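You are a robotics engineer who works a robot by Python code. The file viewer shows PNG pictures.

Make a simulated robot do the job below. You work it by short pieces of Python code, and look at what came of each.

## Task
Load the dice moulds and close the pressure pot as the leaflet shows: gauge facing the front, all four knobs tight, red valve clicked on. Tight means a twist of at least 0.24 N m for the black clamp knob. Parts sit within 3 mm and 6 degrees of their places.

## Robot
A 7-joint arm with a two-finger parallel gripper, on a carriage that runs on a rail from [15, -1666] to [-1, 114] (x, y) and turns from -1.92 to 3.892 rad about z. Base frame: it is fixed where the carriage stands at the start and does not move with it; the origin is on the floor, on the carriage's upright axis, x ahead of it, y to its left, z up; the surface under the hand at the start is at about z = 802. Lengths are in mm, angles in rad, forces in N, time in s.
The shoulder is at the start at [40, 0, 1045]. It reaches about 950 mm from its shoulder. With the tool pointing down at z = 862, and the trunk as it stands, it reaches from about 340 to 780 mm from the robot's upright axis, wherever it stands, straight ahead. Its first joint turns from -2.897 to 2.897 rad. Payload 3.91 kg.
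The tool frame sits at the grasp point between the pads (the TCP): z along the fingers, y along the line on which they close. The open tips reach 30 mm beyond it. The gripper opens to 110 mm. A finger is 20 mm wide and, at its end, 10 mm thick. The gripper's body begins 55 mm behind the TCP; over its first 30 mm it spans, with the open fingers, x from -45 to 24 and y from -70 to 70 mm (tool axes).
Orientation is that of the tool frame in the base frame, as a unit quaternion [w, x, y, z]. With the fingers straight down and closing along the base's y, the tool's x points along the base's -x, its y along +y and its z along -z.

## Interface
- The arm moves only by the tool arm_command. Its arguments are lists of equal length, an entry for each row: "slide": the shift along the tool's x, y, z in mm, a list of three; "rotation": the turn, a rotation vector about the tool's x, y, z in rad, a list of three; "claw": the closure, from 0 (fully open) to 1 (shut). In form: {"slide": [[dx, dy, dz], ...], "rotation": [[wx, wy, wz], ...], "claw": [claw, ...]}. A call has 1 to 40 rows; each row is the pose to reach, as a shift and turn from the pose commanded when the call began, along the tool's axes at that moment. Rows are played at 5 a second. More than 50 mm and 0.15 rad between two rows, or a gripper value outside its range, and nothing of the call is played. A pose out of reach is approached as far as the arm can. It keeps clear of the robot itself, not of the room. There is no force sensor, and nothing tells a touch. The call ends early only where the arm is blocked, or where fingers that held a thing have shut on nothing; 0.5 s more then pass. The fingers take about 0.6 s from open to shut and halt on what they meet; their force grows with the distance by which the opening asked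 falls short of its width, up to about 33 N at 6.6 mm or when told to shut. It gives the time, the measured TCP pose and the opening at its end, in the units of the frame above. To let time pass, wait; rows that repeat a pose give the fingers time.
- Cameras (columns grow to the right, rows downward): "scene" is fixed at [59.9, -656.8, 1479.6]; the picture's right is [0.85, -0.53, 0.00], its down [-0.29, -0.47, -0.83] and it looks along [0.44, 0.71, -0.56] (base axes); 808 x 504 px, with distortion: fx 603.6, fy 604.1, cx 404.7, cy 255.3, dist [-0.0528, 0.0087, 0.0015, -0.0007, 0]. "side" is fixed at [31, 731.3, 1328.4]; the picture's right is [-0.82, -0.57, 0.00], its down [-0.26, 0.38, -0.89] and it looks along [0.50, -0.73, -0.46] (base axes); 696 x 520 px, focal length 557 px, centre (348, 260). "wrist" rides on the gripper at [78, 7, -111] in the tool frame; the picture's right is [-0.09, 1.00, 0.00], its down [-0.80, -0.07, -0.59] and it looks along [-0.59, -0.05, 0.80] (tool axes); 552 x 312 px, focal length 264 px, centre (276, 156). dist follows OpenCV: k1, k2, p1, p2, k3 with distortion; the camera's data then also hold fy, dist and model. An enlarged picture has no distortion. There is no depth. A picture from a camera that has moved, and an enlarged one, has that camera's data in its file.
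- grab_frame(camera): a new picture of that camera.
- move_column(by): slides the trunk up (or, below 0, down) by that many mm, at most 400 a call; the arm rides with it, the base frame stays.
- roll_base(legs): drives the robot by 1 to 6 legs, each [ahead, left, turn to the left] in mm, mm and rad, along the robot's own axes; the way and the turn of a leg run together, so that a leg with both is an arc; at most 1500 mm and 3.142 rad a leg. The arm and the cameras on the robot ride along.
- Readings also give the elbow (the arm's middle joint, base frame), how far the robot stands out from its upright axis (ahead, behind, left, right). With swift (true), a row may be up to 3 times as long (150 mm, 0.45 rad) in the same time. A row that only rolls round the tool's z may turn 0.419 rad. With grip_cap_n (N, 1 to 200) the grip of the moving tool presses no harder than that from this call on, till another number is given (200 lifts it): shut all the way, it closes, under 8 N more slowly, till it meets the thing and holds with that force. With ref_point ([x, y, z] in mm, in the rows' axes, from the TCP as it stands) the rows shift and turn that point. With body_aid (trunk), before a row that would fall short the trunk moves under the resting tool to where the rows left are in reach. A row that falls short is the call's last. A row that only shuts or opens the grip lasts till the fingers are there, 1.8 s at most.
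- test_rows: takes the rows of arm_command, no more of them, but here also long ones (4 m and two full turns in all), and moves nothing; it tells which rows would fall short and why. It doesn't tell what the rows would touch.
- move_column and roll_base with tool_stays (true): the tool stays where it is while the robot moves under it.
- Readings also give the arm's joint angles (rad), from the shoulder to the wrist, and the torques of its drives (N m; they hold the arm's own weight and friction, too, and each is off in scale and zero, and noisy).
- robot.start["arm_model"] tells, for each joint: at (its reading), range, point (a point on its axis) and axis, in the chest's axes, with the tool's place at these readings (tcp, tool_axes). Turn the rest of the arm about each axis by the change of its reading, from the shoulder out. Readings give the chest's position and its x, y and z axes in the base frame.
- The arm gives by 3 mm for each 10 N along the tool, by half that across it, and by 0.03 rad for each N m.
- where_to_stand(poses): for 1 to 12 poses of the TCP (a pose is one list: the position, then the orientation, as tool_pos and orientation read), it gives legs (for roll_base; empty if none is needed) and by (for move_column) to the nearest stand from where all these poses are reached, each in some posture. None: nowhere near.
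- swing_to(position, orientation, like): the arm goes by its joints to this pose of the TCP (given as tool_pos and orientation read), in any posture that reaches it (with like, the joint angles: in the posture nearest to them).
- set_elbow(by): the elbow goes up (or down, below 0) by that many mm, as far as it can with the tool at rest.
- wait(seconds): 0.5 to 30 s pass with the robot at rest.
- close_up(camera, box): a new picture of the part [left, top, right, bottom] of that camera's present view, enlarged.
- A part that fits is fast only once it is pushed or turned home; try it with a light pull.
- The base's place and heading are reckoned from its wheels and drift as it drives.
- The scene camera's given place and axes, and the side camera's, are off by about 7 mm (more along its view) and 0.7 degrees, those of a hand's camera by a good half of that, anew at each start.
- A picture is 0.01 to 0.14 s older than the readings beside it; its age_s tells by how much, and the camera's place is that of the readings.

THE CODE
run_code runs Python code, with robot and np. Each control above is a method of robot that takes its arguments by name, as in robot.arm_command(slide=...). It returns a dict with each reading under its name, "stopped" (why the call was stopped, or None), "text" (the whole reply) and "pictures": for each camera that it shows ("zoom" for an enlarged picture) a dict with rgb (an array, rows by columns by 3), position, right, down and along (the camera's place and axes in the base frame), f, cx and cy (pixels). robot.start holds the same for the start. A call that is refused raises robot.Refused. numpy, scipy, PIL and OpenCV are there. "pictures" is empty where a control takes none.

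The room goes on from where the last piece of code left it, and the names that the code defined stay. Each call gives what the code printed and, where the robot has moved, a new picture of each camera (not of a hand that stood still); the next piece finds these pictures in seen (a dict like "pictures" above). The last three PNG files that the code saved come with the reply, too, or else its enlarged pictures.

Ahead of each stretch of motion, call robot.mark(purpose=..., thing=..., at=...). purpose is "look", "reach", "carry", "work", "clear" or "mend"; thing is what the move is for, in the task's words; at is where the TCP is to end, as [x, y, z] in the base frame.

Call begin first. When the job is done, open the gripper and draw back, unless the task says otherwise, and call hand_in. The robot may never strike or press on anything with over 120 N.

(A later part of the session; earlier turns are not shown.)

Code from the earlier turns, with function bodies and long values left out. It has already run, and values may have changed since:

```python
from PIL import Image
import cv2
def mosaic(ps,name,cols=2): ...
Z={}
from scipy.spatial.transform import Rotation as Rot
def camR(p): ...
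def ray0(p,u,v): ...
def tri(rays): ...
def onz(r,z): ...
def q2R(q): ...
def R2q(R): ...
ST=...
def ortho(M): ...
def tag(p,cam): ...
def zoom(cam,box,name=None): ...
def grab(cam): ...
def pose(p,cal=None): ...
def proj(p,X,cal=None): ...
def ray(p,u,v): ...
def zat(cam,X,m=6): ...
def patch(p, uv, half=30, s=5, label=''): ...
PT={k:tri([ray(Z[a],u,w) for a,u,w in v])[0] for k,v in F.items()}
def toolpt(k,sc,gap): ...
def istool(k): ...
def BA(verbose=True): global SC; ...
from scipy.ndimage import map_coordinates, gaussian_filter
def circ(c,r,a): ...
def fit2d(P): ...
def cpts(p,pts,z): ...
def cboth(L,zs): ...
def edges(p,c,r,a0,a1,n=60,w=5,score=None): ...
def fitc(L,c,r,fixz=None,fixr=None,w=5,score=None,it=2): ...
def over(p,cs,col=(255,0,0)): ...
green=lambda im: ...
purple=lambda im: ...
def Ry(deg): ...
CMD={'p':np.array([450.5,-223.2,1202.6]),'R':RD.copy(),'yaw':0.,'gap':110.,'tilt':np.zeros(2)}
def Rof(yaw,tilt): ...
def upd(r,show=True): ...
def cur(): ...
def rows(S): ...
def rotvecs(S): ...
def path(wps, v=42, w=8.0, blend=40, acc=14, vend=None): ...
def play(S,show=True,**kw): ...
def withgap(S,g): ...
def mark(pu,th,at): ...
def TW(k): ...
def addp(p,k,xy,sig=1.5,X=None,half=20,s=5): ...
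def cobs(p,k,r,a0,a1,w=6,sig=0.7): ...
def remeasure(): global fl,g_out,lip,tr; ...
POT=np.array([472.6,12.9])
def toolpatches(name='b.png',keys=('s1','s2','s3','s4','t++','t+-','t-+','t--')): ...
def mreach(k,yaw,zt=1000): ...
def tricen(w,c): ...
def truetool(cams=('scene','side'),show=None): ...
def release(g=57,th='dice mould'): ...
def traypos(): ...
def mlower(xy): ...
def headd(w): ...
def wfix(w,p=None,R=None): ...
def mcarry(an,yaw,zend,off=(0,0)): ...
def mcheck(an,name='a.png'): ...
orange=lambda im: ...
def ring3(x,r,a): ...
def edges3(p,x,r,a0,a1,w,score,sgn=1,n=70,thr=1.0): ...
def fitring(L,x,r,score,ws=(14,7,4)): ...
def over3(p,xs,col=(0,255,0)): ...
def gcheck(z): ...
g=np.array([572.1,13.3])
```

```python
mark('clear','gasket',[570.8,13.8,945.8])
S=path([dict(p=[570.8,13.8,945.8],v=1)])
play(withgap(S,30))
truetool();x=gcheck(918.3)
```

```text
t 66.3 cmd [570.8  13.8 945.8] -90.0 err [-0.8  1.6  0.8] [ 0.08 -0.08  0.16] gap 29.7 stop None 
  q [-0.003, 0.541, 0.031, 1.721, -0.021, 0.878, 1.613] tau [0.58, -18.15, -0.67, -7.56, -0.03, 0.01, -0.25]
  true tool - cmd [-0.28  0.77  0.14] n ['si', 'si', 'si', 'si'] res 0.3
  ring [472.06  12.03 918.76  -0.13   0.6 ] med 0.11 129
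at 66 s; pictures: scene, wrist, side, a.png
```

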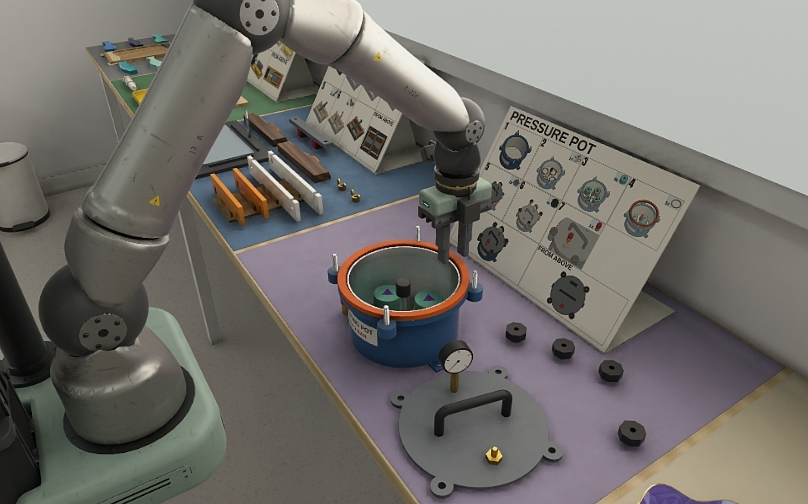

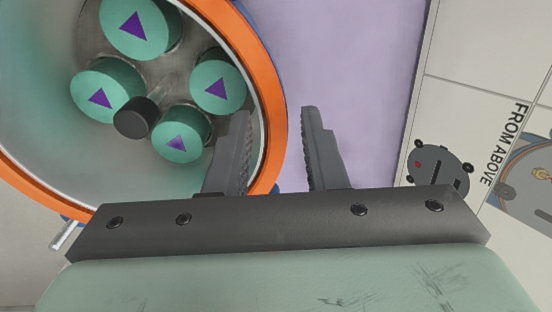

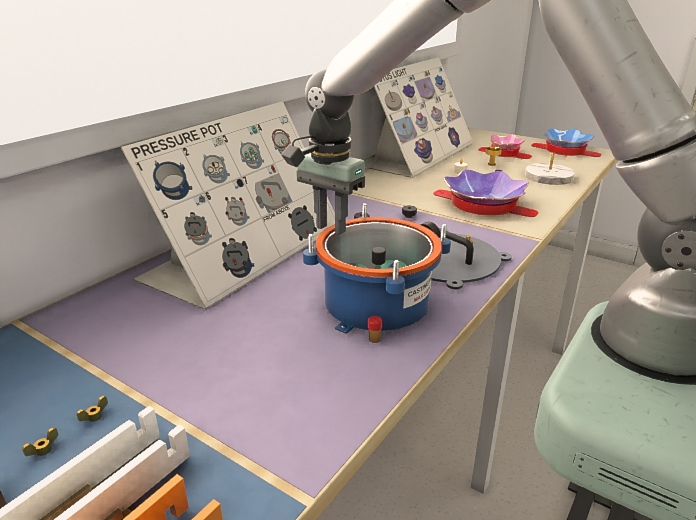

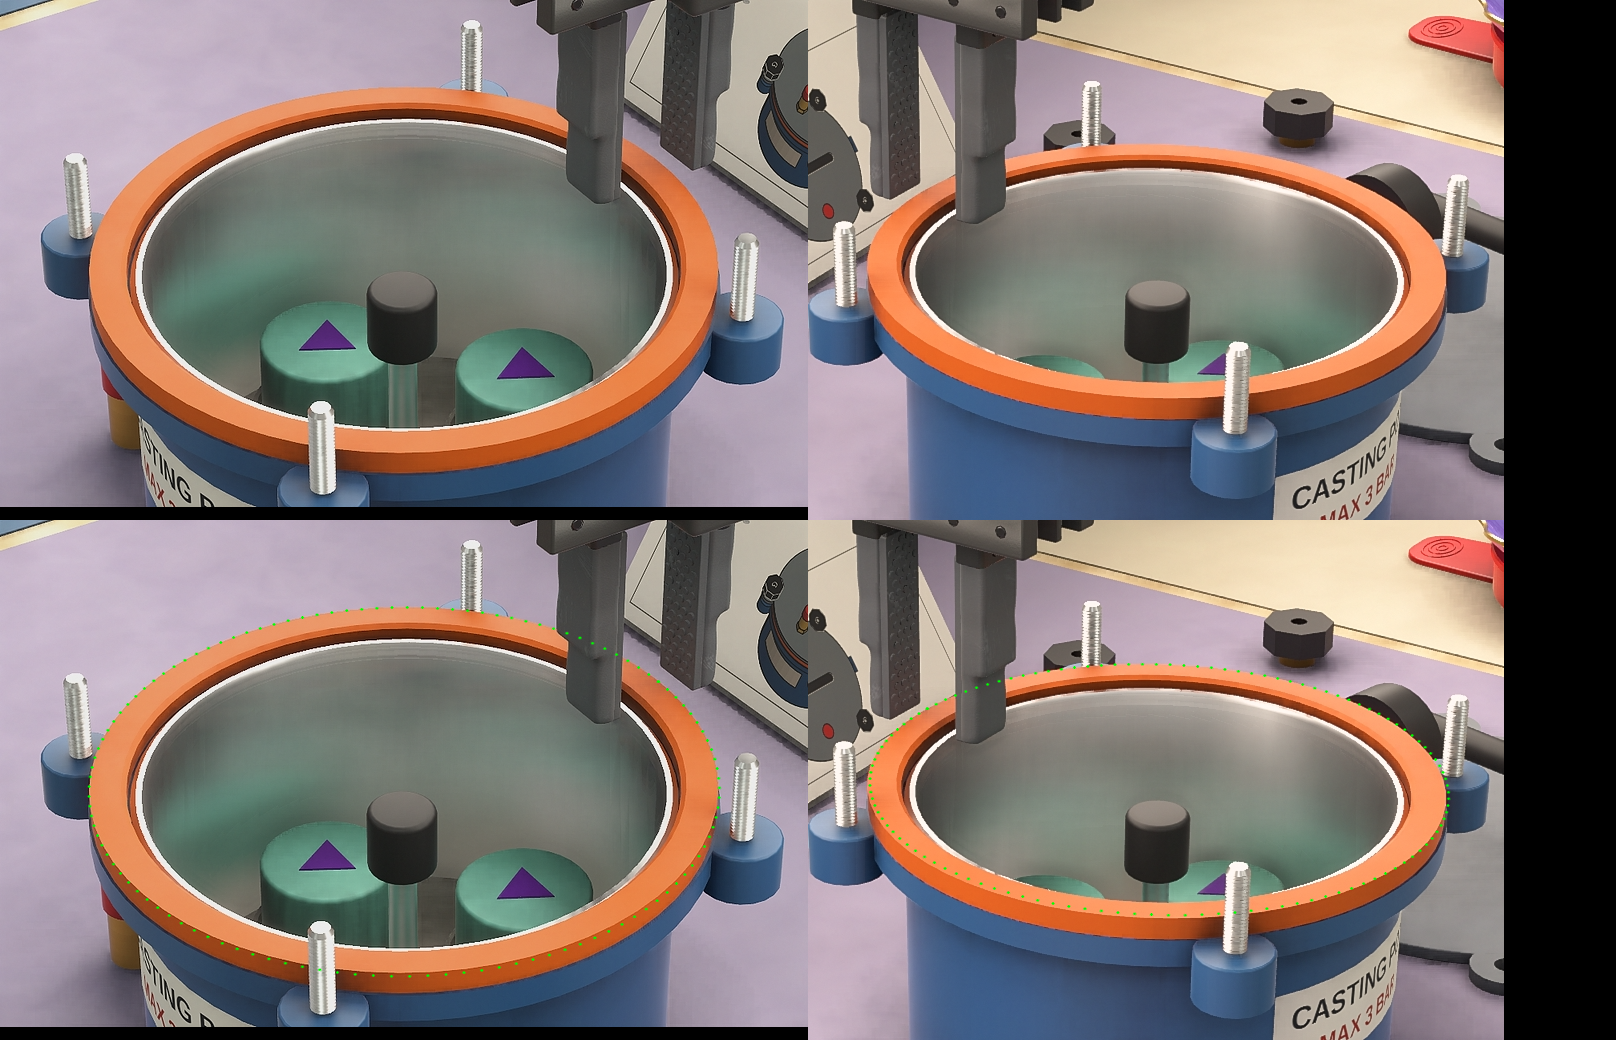

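```python
LH=['lidh','lidh2','lidh3','lidh4']
LC=np.mean([PT[k] for k in LH],0);LY=np.degrees(np.arctan2(*(PT['lidh3']-PT['lidh2'])[[1,0]]));print(LC,LY)
def lidpt(v,c=None,y=None): return (LC if c is None else c)+np.asarray(v,float)@Rot.from_euler('z',LY if y is None else y,degrees=True).as_matrix().T
def dots(im,p,P,col=(255,0,0)):
    for q in proj(p,P): cv2.circle(im,(int((q[0]-.5)*16),int((q[1]-.5)*16)),12,col,-1,cv2.LINE_AA,4)
    return im
print('nip in lid',Rot.from_euler('z',-LY,degrees=True).apply(PT['nip']-LC))
gb=onz(ray(Z['c_lid'],327,177),LC[2]);print('gauge foot',Rot.from_euler('z',-LY,degrees=True).apply(gb-LC))
def onplane(r,c,n): o,d=r;return o+d*((c-o)@n)/(d@n)
ny=lidpt([0,1,0])-LC
print('handle top',Rot.from_euler('z',-LY,degrees=True).apply(onplane(ray(Z['c_lid'],380,212),LC,ny)-LC))
for yy in(58,60,62,64): print('gauge face',Rot.from_euler('z',-LY,degrees=True).apply(onplane(ray(Z['c_lid'],338,90),LC+ny*yy,ny)-LC))
a=zat('scene',LC+[0,0,35],3);b=zat('side',LC+[0,0,40],6)
an=np.linspace(0,6.28,40)
M=np.r_[[[x,0,44] for x in range(-50,51,5)],np.c_[21*np.cos(an),np.full(40,62),66+21*np.sin(an)],np.c_[21*np.cos(an),np.full(40,80),66+21*np.sin(an)]]
c=zat('scene',PT['lidh3']+[50,-10,10],6);d=zat('scene',PT['k2'],6)
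Z['c_k4'],Z['c_k123']=c,d
mosaic([dots(over(p,[[*PT[k],5] for k in LH]),p,lidpt(M)) for p in(a,b)]+[over(c,[[*PT['lidh3'],5],[*PT['k4'],4.5],[*PT['k4'],18]]),over(d,[[*PT[k],4.5] for k in('k1','k2','k3')])],'a.png')
```

```text
[ 444.71 -215.12  807.89] -12.559311503723976
nip in lid [  0.01 -65.31  21.41]
gauge foot [-0.23 65.5   0.  ]
handle top [-2.88  0.   41.78]
gauge face [-0.33 58.   67.92]
gauge face [ 0.64 60.   65.82]
gauge face [ 1.61 62.   63.73]
gauge face [ 2.58 64.   61.63]
at 66 s; pictures: a.png
```

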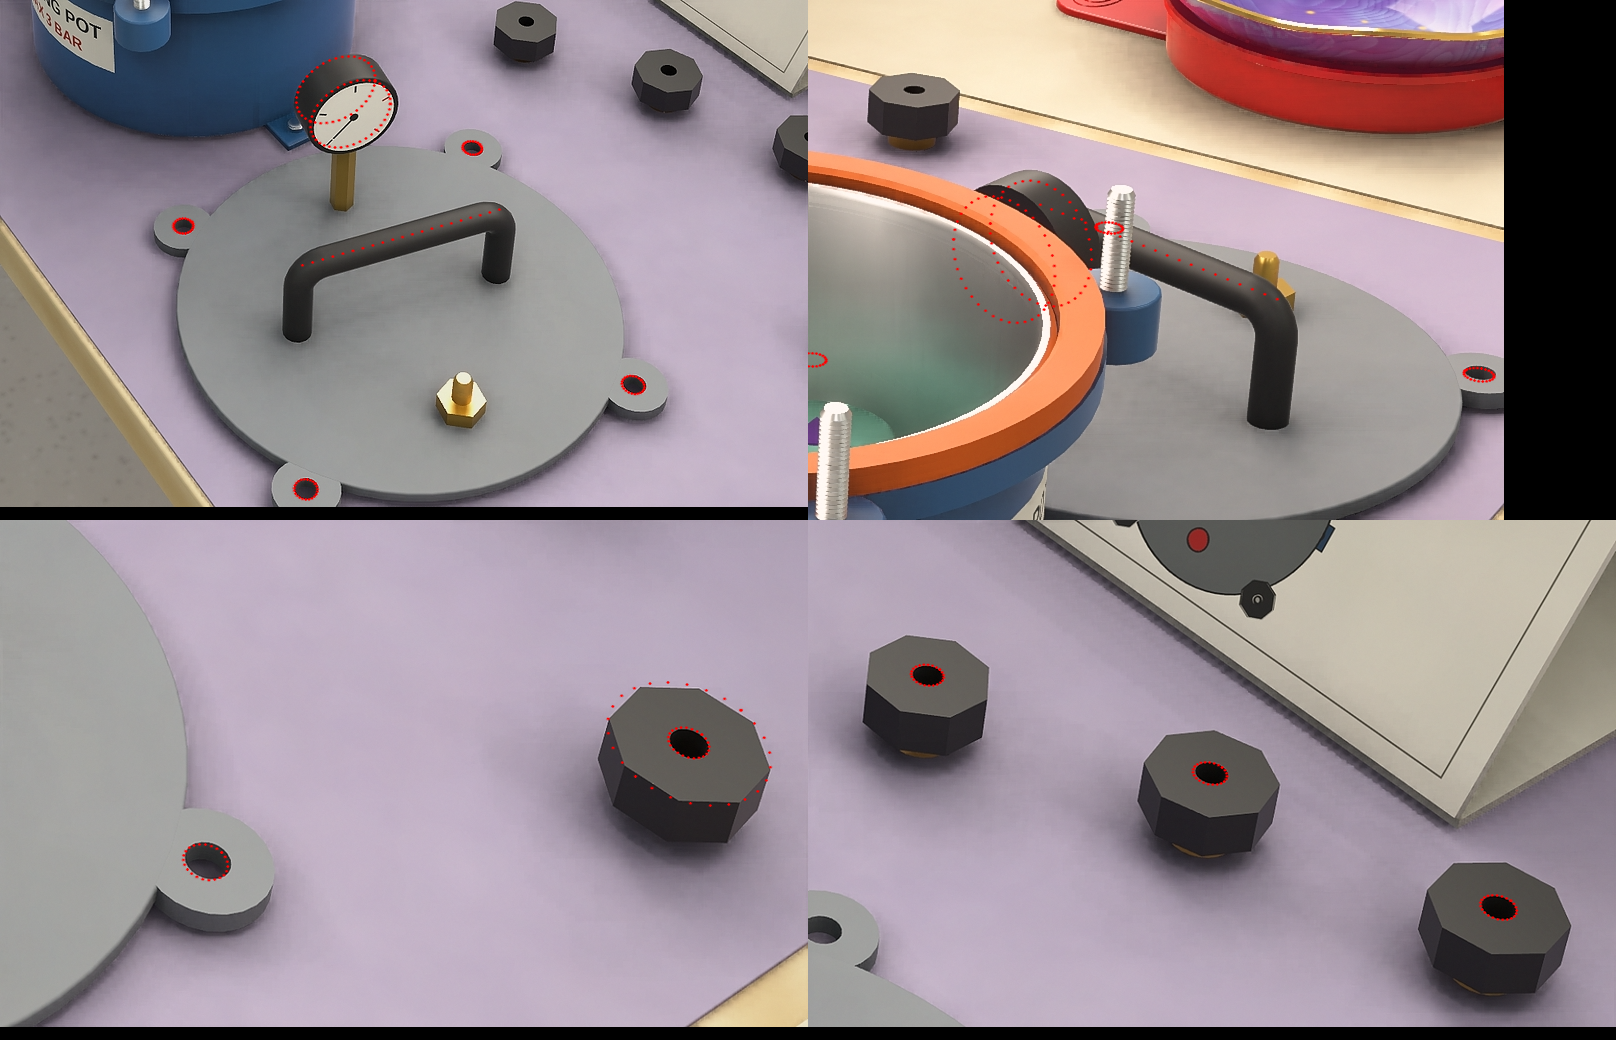

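```python
mark('reach','lid',[*LC[:2],862])
play(path([dict(z=1005,b=30),dict(p=[*LC[:2],1005],yaw=LY,gap=44,b=55),dict(z=895,b=5),dict(z=862,v=14)]))
truetool()
w=zoom('wrist',[100,0,452,200]);headd(w);w=wfix(w)
mosaic([dots(over(w,[[*PT[k],5] for k in LH]+[[*LC,105]]),w,lidpt([[x,0,42.5] for x in range(-50,51,5)])),zat('scene',ST['p'],3)],'a.png')
```

```text
t 70.3 cmd [ 444.71 -215.12  862.  ] -12.6 err [-1.91  0.62  2.2 ] [-0.11  0.01 -0.07] gap 43.6 stop None 
  q [0.604, 0.548, 0.138, 2.021, -0.134, 0.581, -0.152] tau [0.51, -17.11, -0.12, -5.5, -0.06, -0.1, -0.18]
  true tool - cmd [-1.2  -0.45  2.78] n ['sc', 'sc', 'sc', 'sc', 'si', 'si', 'si', 'si'] res 1.0
at 70 s; pictures: scene, wrist, side, a.png
```

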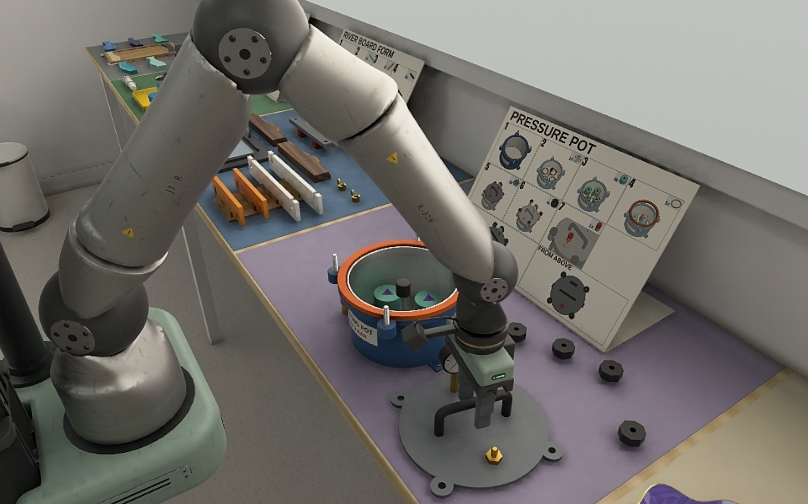

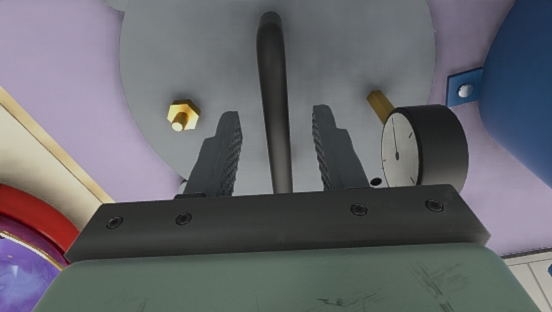

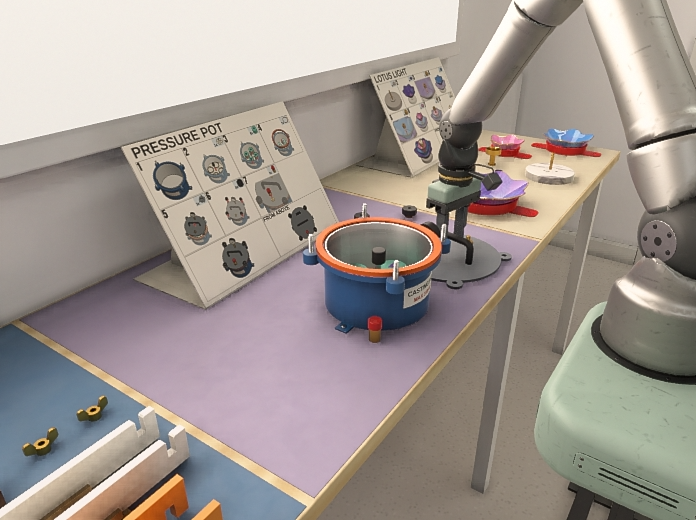

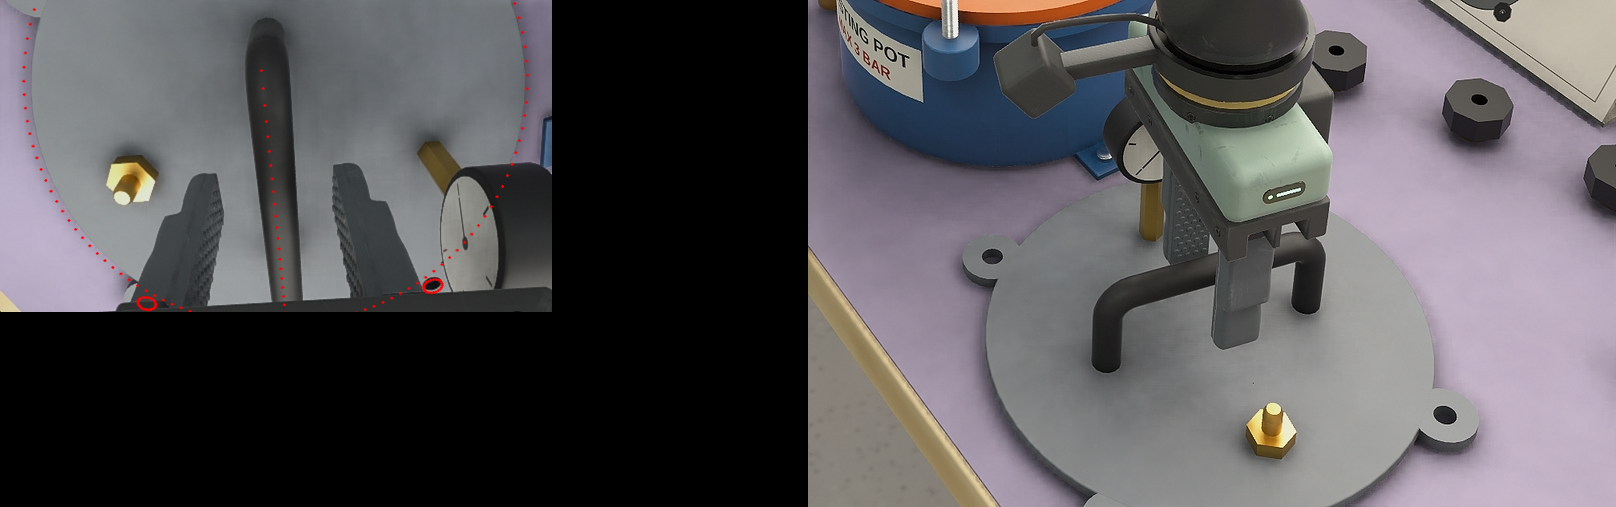

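```python
play(withgap([],0),grip_cap_n=200)
assert 9<ST['gap']<16
g=np.array([472.6,14.0])
mark('carry','lid',[*g,982])
play(path([dict(z=1040,b=40,v=28),dict(p=[*g,1040],yaw=-89.46,b=18,v=30),dict(z=1014,v=8)],acc=8,w=8))
truetool()
def lidview(z,name='a.png'):
    a=zat('scene',[*POT,z],4.6);b=zat('side',[*POT,z],4.5)
    cs=[[*PT[k][:2],z,5.1] for k in 'ABCD']+[[*PT[k][:2],z,14] for k in 'ABCD']
    mosaic([over(a,cs),over(b,cs)],name)
lidview(807.9+1014-864.8-2)
```

```text
t 71.2 cmd [ 444.71 -215.12  862.  ] -12.6 err [-1.81  1.02  2.2 ] [-0.11  0.01 -0.07] gap 13.4 stop None 
  q [0.604, 0.548, 0.138, 2.021, -0.134, 0.581, -0.154] tau [1.36, -17.14, -0.16, -5.58, -0.16, 0.03, -0.25]
t 76.6 cmd [ 472.6   14.  1014. ] -89.5 err [-0.8  0.9 -0.9] [-0.08 -0.08  0.11] gap 13.4 stop None 
  q [0.168, 0.234, 0.229, 1.995, -0.068, 0.92, 1.655] tau [0.91, -16.96, -0.04, -9.66, 0.02, -0.01, -0.2]
  true tool - cmd [ 0.21  0.85 -1.55] n ['si', 'si', 'si', 'si'] res 0.6
at 77 s; pictures: scene, wrist, side, a.png
```

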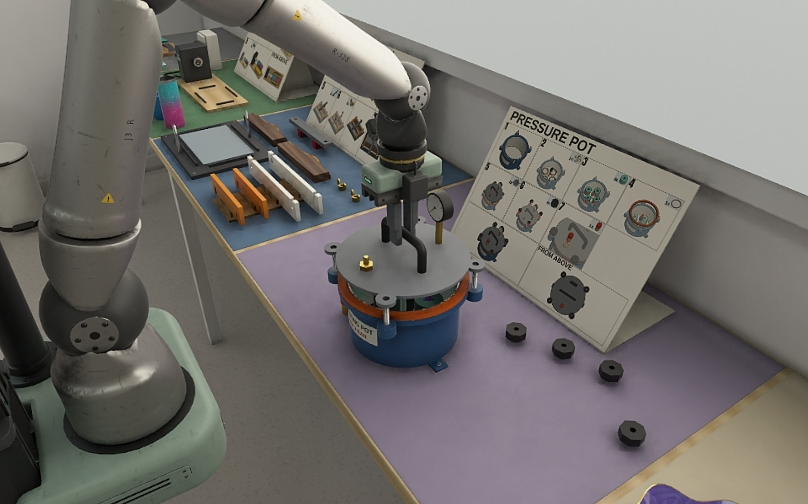

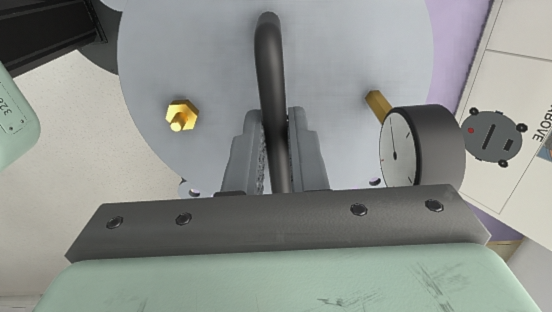

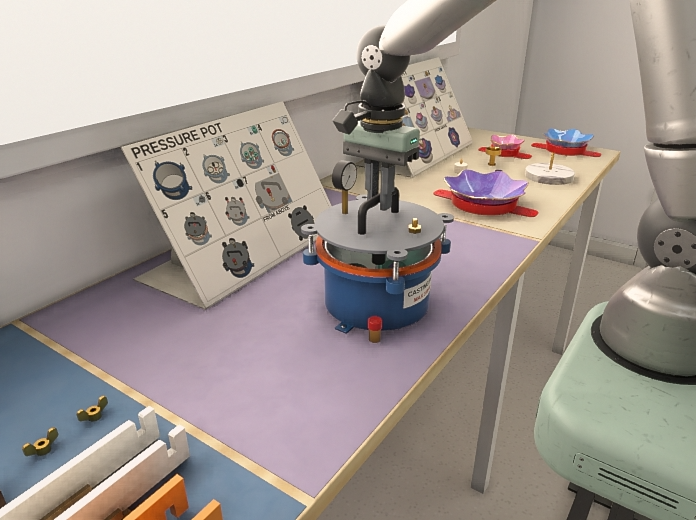

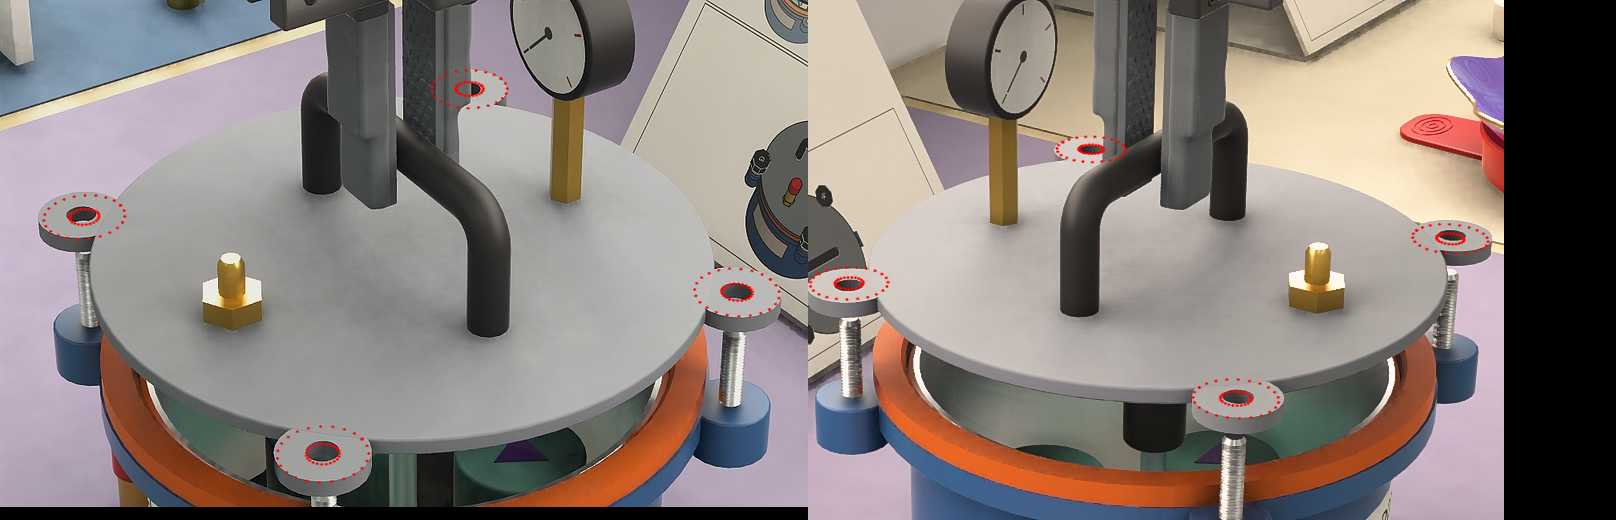

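```python
def holes(z,keys='ABCD'):
    out={}
    for k in keys:
        c=[*PT[k][:2],z];a=zat('scene',c);b=zat('side',c)
        x=fitc([(a,0,360),(b,0,360)],c,5.1,w=4,score=lambda im:-im.mean(2));out[k]=x;print(k,x-[*PT[k][:2],0,0,0])
    return out
h=holes(955.1)
d=np.mean([h[k][:2]-PT[k][:2] for k in h],0);print(d)
assert np.linalg.norm(d)<1.3
g=g-d*0.6
play(path([dict(p=[*g,1010],v=4,b=1),dict(z=1000,v=4)]))
t=truetool()
assert t[2]<1000.8 and ST['p'][2]<1001.5
play(path([dict(z=982.5,v=6)]))
truetool();lidview(925)
```

```text
A [  0.04   0.43 955.07   5.06   0.09]
B [ -0.74   0.99 954.83   5.17   0.09]
C [ -0.96   0.36 956.27   5.13   0.05]
D [ -0.32  -0.24 956.52   5.14   0.08]
[-0.49  0.38]
t 77.8 cmd [ 472.9    13.77 1000.  ] -89.5 err [0.5  1.63 0.7 ] [ 0.08 -0.08  0.11] gap 13.4 stop None 
  q [0.162, 0.253, 0.225, 2.007, -0.073, 0.887, 1.66] tau [0.41, -16.77, 0.04, -9.04, -0.09, -0.19, -0.21]
  true tool - cmd [ 0.83  1.13 -0.17] n ['si', 'si', 'si', 'si'] res 0.4
t 78.8 cmd [472.9   13.77 982.5 ] -89.5 err [-1.2   2.23 -1.  ] [ 0.   -0.16  0.11] gap 13.4 stop None 
  q [0.157, 0.279, 0.22, 2.032, -0.082, 0.836, 1.667] tau [0.85, -17.41, 0.41, -9.25, 0.03, 0.01, -0.21]
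  true tool - cmd [-0.02  1.17 -0.65] n ['si', 'si', 'si', 'si'] res 0.4
at 79 s; pictures: scene, wrist, side, a.png
```

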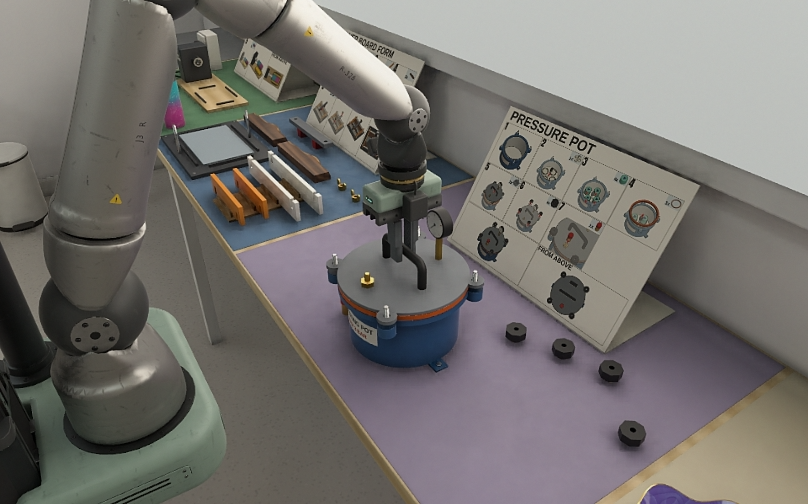

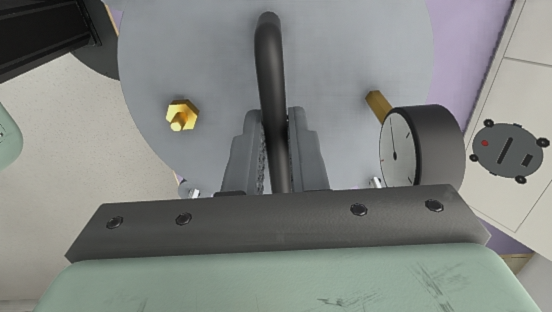

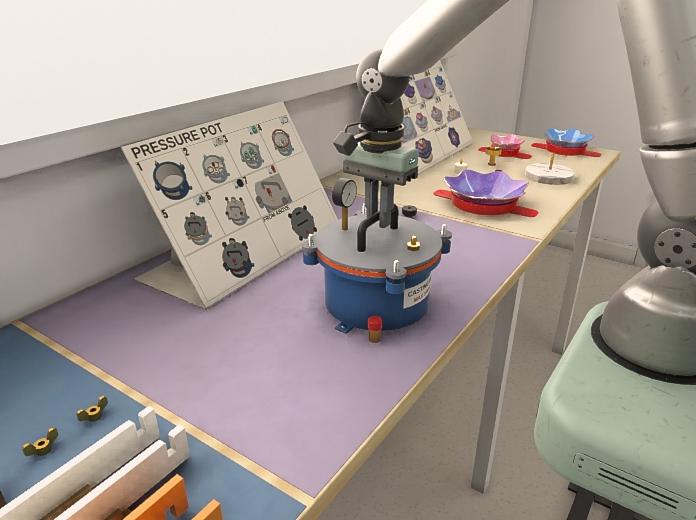

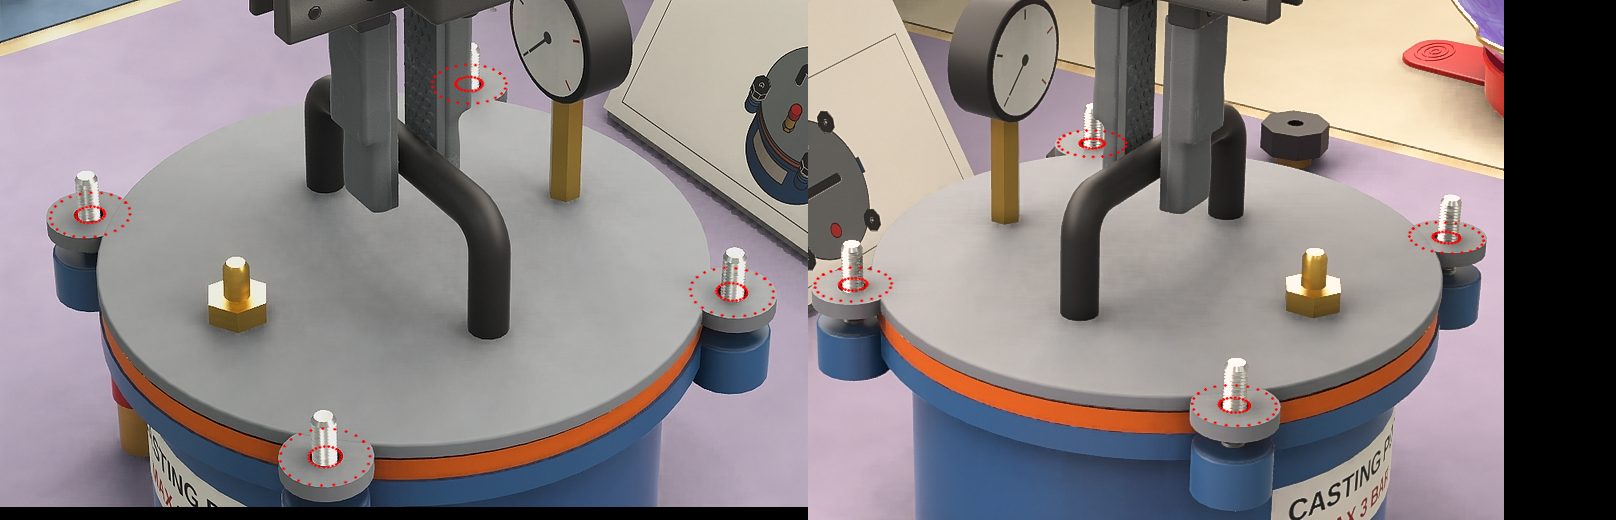

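```python
def octfit(p,c,a0=0,a1=360):
    g=gaussian_filter(p['rgb'].astype(float).mean(2),0.8);g=np.log(g+10)
    an=np.radians(np.arange(a0,a1,2.));best=[]
    for th in np.arange(0,45,.5):
        r=16.7/np.cos((an-np.radians(th)+np.pi/8)%(np.pi/4)-np.pi/8)
        f=lambda rr:map_coordinates(g,(proj(p,circ(c,rr,an))-.5).T[::-1],order=1)
        best.append(np.abs(f(r+.3)-f(r-.3)).mean())
    return np.argmax(best)*.5
KA={k:octfit(Z['c_k4'] if k=='k4' else Z['c_k123'],PT[k]) for k in('k1','k2','k3','k4')};print(KA)
def octv(c,th): return circ(c,18.1,np.radians(th+22.5+45*np.arange(8.)))
im=Z['c_k123']['rgb'].copy()
for k in('k1','k2','k3'): dots(im,Z['c_k123'],octv(PT[k],KA[k]),(0,255,0))
b=zat('side',PT['k4'])
mosaic([im,dots(Z['c_k4']['rgb'].copy(),Z['c_k4'],octv(PT['k4'],KA['k4']),(0,255,0)),patch(dict(rgb=dots(over(Z['s_k4'],[[*PT['k4'][:2],801.3,10]]),Z['s_k4'],np.r_[octv(PT['k4'],KA['k4']),octv(PT['k4']-[0,0,15],KA['k4'])],(0,255,0))),proj(Z['s_k4'],PT['k4']-[0,0,10]),60,4)],'a.png')
```

```text
{'k1': np.float64(1.5), 'k2': np.float64(21.5), 'k3': np.float64(13.5), 'k4': np.float64(10.5)}
at 79 s; pictures: a.png
```

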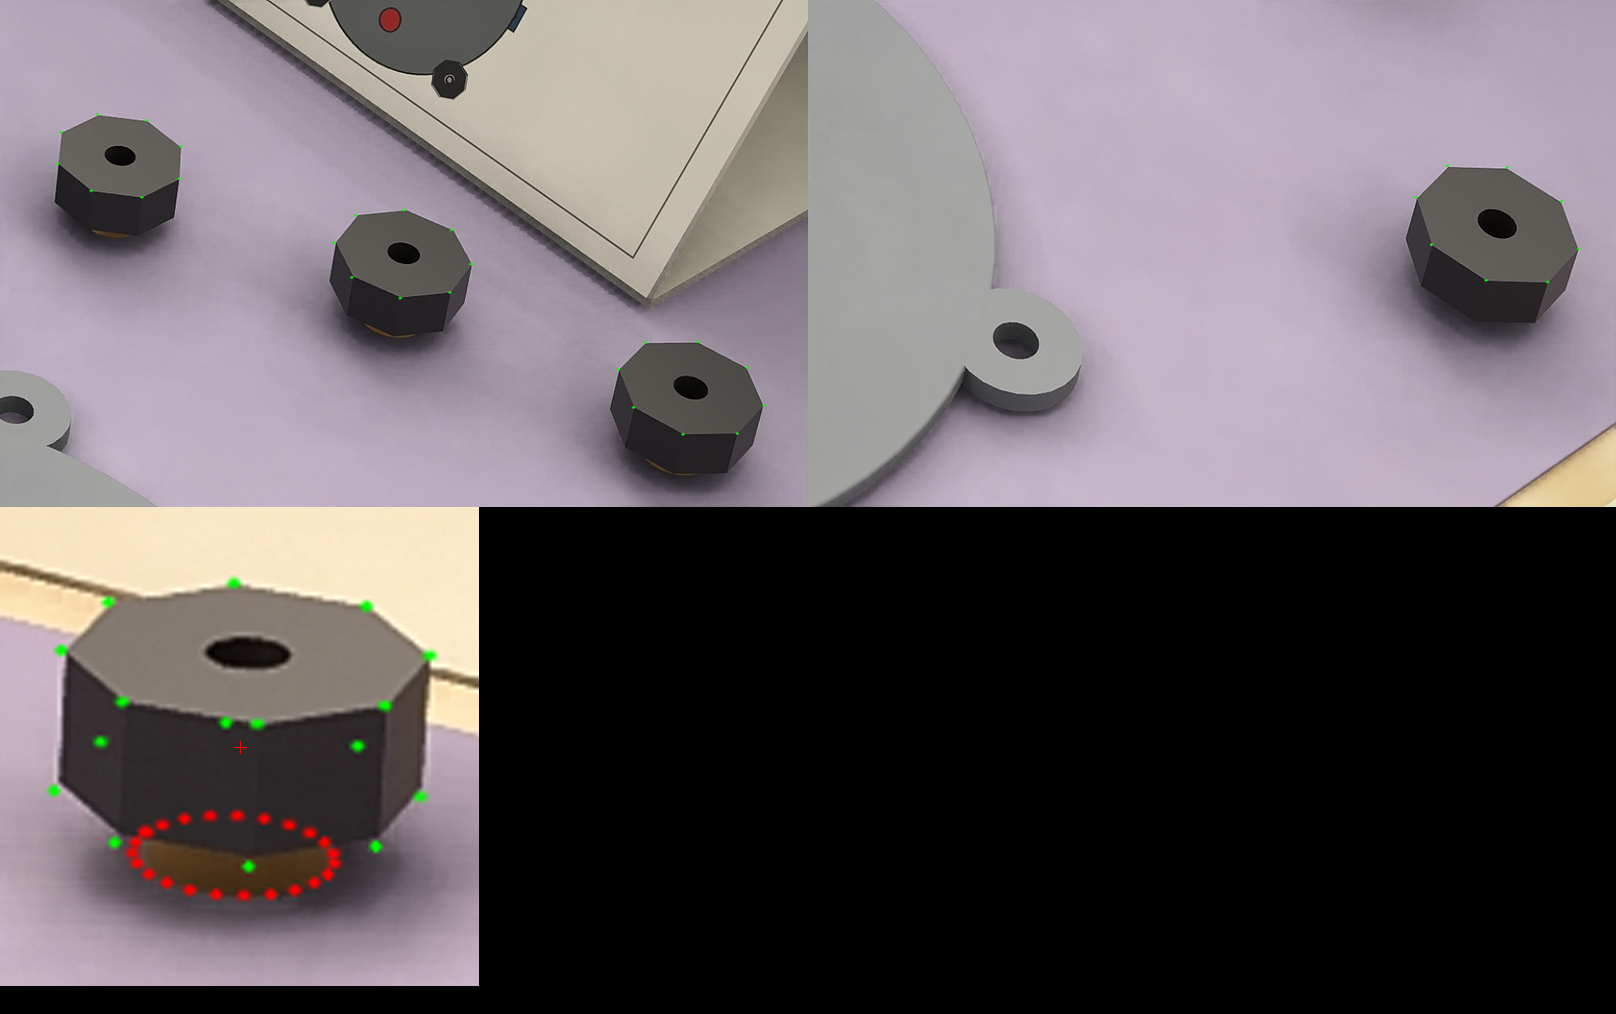

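```python
mark('clear','lid',[*g,981])
play(withgap(path([dict(z=981,v=2)]),42))
def chk(S):
    t=robot.test_rows(**rows(S))['text'];print(len(S),t);assert 'every row' in t
k=PT['k1'][:2]
S=path([dict(z=1062,yaw=-75,b=30),dict(p=[*k,1062],yaw=35,gap=52,b=45),dict(z=935,yaw=136.5,b=15),dict(z=870,b=3,v=25),dict(z=839.3,v=10)],w=8.4)
chk(S)
mark('reach','black clamp knob',[*k,839.3])
play(S);print(ST['r']['joints allow a turn about the tool\'s z of'])
truetool()
def inhand(dz=16.6,name='a.png'):
    w=zoom('wrist',[215,85,340,156]);headd(w);w=wfix(w);c=CMD['p']-[0,0,dz]
    x=fitc([(w,0,360)],c,4.3,fixz=c[2],w=16,it=3,score=lambda im:-np.log(im.mean(2)+10)*50)
    o=CMD['R'].T@(x[:3]-CMD['p']);th=octfit(w,x[:3]);print('knob in hand',o,x[3:],'flat',(th-CMD['yaw']+22.5)%45-22.5)
    if name: Image.fromarray(dots(over(w,[x]),w,octv(x[:3],th),(0,255,0))).save(name)
    return o
inhand()
```

```text
t 79.5 cmd [472.9   13.77 981.  ] -89.5 err [-1.4   0.73 -0.4 ] [ 0.   -0.16  0.11] gap 41.7 stop None 
  q [0.155, 0.281, 0.218, 2.032, -0.082, 0.834, 1.669] tau [1.15, -13.33, -0.56, -6.71, -0.03, -0.01, -0.18]
35 every row is in reach
t 87.0 cmd [ 618.27 -104.33  839.3 ] 136.5 err [-2.87  0.73 -2.  ] [ 0.15  0.06 -0.04] gap 50.5 stop None 
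  q [0.637, 0.972, 0.714, 1.527, -0.738, 0.93, -2.063] tau [1.24, -22.64, 4.64, -5.58, -0.05, -0.05, -0.19]
[6.283, -1.047]
knob in hand [ 0.23 -1.11 16.6 ] [4.27 0.03] flat 1.5
at 87 s; pictures: scene, wrist, side, a.png
```

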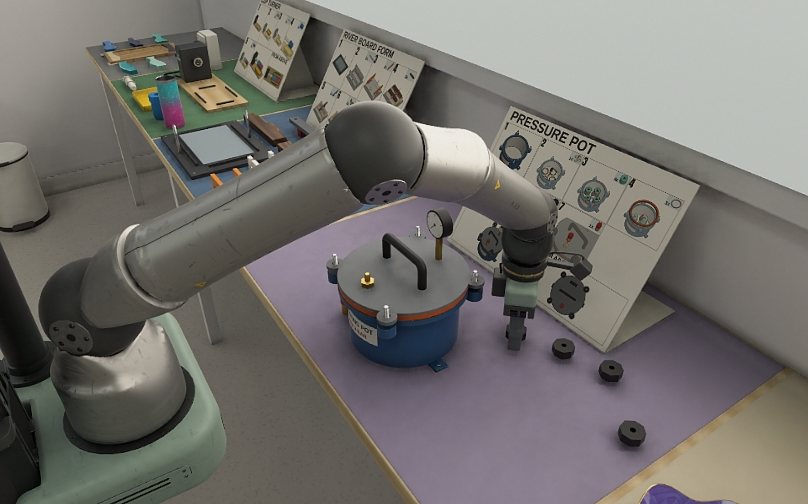

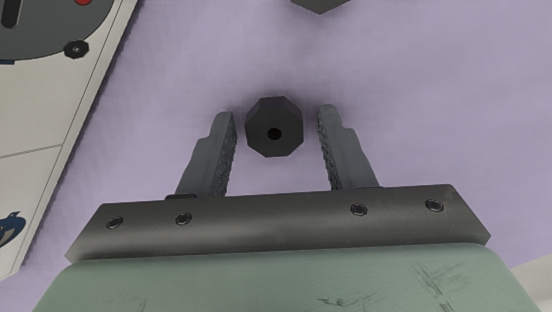

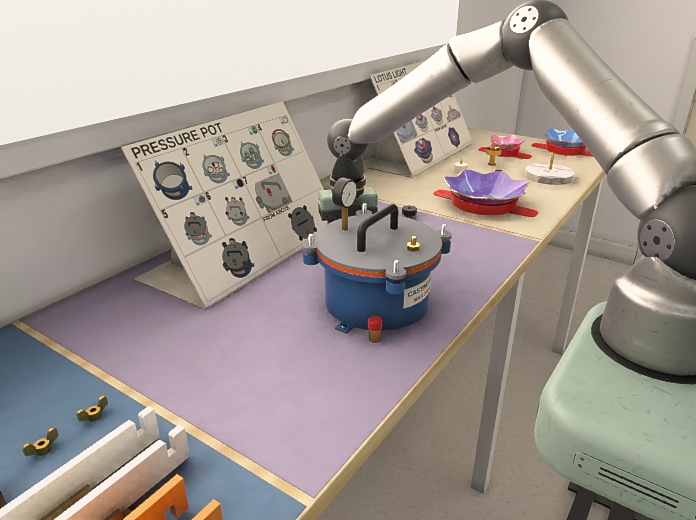

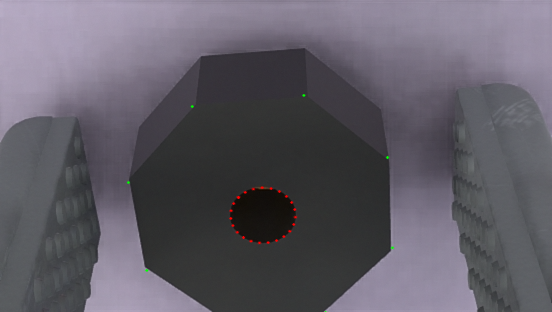

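```python
play(withgap(path([dict(p=CMD['p']+[1.5,-0.2,1.0],gap=42,v=3)]),0),grip_cap_n=200)
assert 30<ST['gap']<35
o=inhand(16,None)
s=PT['D'][:2]
S=path([dict(p=[CMD['p'][0],CMD['p'][1]-15,1020],b=55),dict(p=[470,-135,1020],yaw=140,b=60),dict(p=[*s,1020],yaw=145,b=18),dict(z=986,v=7)]);chk(S)
mark('carry','black clamp knob',[*s,980])
play(S)
o=inhand(16,'b.png')
def kview(st,z,name='a.png',th=None):
    c=np.r_[PT[st][:2],z];th=CMD['yaw'] if th is None else th;ims=[]
    ps=[zat(cam,c) for cam in('scene','side')]
    for p in ps:
        im=dots(over(p,[[*c[:2],z-21.8,9.3]]),p,np.r_[octv(c,th),octv(c-[0,0,14],th)],(0,255,0))
        ims+=[patch(dict(rgb=im),proj(p,c-[0,0,14]),120,3)]
    mosaic(ims,name);return ps
ps=kview('D',970)
```

```text
t 88.0 cmd [ 619.77 -104.53  840.3 ] 136.5 err [ 0.23  1.33 -1.2 ] [ 0.15  0.06 -0.19] gap 32.5 stop None 
  q [0.634, 0.972, 0.716, 1.522, -0.737, 0.935, -2.063] tau [0.55, -22.17, 5.18, -5.08, -0.05, 0.0, -0.17]
knob in hand [-0.05 -0.09 16.  ] [4.24 0.03] flat 6.5
15 every row is in reach
t 91.3 cmd [393.27 -68.02 986.  ] 145.0 err [-2.07  2.42 -0.7 ] [ 0.07  0.22 -0.02] gap 32.5 stop None 
  q [1.264, 0.241, 1.182, 2.251, -0.305, 0.826, -2.409] tau [1.02, -8.16, 1.23, -6.27, -0.04, -0.05, -0.24]
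knob in hand [ 0.15 -0.18 16.  ] [4.24 0.03] flat -1.0
at 91 s; pictures: scene, wrist, side, b.png, a.png
```

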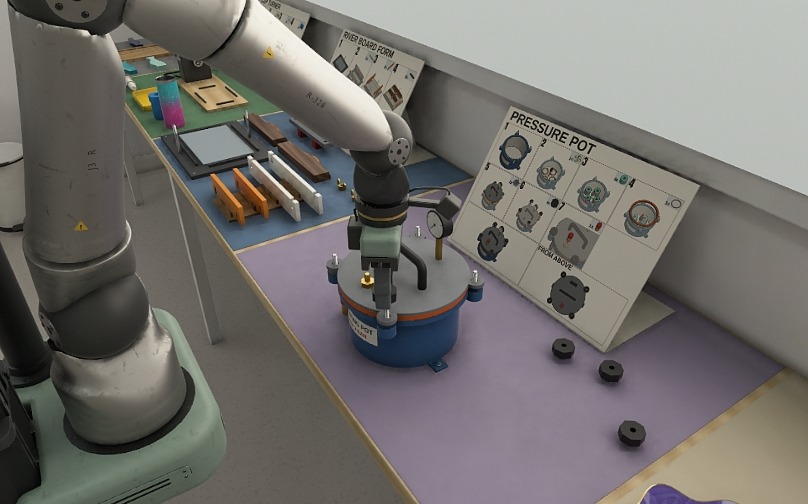

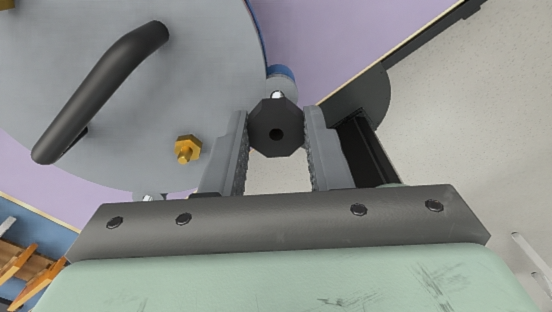

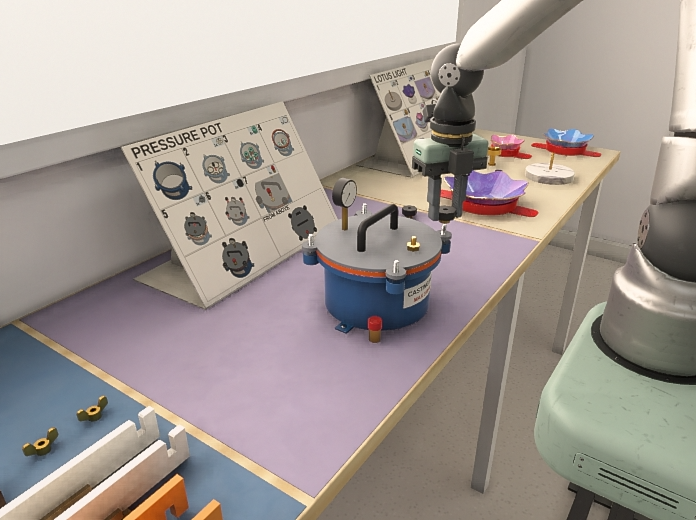

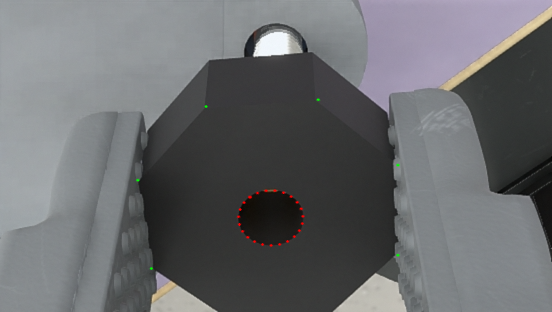

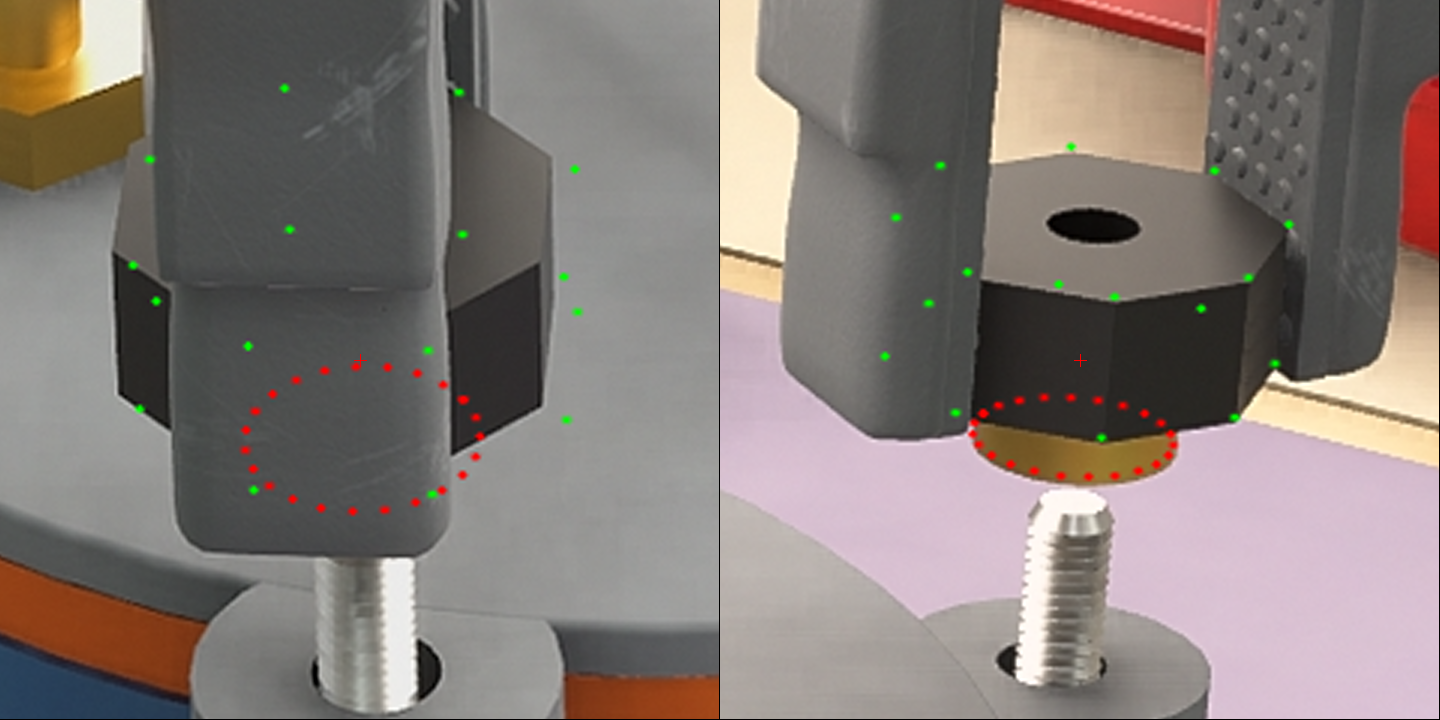

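```python
def occluded(P,o):
    Pt=(P-ST['p'])@ST['R'];ot=(o-ST['p'])@ST['R'];D=ot-Pt;D/=np.linalg.norm(D,axis=1)[:,None]
    t=np.arange(0,130,1.);Q=Pt[:,None]+t[None,:,None]*D[:,None];x,y,z=np.abs(Q[...,0]),np.abs(Q[...,1]),Q[...,2];h=ST['gap']/2
    return (((x<11.5)&(y>h-1)&(y<h+np.where(z>5,11.5,16))&(z<31)&(z>-60))|((z<-50)&(x<26)&(y<60))).any(1)
def knobfit(c,th=None,name='a.png',rng=4,rz=5,cams=('scene','side'),scanth=False):
    th=CMD['yaw'] if th is None else th;c=np.array(c,float);ps=[zat(cam,c) for cam in cams];G=[]
    for p in ps:
        g=np.log(gaussian_filter(p['rgb'].astype(float).mean(2),1.0)+10);G.append(np.gradient(g))
    def model(c,th):
        V=octv(c,th);Vb=V-[0,0,14];M=[]
        for p in ps:
            o,_=pose(p);segs=[];vis=[((V[i]+V[(i+1)%8])/2-c)@(o-V[i])>0 for i in range(8)]
            for i in range(8):
                j=(i+1)%8;segs.append((V[i],V[j]))
                if vis[i]: segs.append((Vb[i],Vb[j]))
                if vis[i] or vis[i-1]: segs.append((V[i],Vb[i]))
            P=np.array([a+(b-a)*t for a,b in segs for t in np.linspace(.1,.9,7)]);T=np.array([b-a for a,b in segs for t in range(7)])
            an=np.linspace(0,6.28,16);P=np.r_[P,circ(c,4.25,an)];T=np.r_[T,circ(c,4.25,an+.1)-circ(c,4.25,an-.1)]
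            m=~occluded(P,o);P,T=P[m],T[m];uv=proj(p,P);t=proj(p,P+T*.01)-uv;t/=np.linalg.norm(t,axis=1)[:,None]
            J=np.array([proj(p,c+e)-proj(p,c) for e in np.eye(3)]);M.append((uv,np.c_[t[:,1],-t[:,0]],J,P))
        return M
    def score(M,D):
        s=0
        for (uv,n,J,P),(gy,gx) in zip(M,G):
            q=uv[None]+(D@J)[:,None]-.5;co=[q[...,1],q[...,0]]
            s=s+np.sqrt(np.abs(map_coordinates(gx,co,order=1)*n[:,0]+map_coordinates(gy,co,order=1)*n[:,1])+1e-3).sum(1)
        return s
    grid=lambda a,b,st:np.stack(np.meshgrid(np.arange(-a,a+.01,st),np.arange(-a,a+.01,st),np.arange(-b,b+.01,st)),-1).reshape(-1,3)
    for D,ths in((grid(rng,rz,.4),np.arange(-22,23,3) if scanth else [0]),(grid(.5,.5,.1),np.arange(-3,3.1,.5))):
        sc=[score(model(c,th+d),D) for d in ths];i=np.argmax([s.max() for s in sc]);c=c+D[sc[i].argmax()];th=th+ths[i]
    if name: mosaic([patch(dict(rgb=dots(p['rgb'].copy(),p,m[3][::2],(0,255,0))),proj(p,c-[0,0,14]),110,3) for p,m in zip(ps,model(c,th))],name)
    return c,th
def kreport(st,name='a.png',**kw):
    c,th=knobfit([*PT[st][:2],ST['p'][2]-16],name=name,**kw)
    print('  knob - stud',c[:2]-PT[st][:2],'top z',c[2].round(2),'flat - cmd yaw',round(th-CMD['yaw'],1));return c,th
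c,th=kreport('D')
```

```text
knob - stud [-0.9  2.1] top z 970.4 flat - cmd yaw 1.0
at 91 s; pictures: a.png
```

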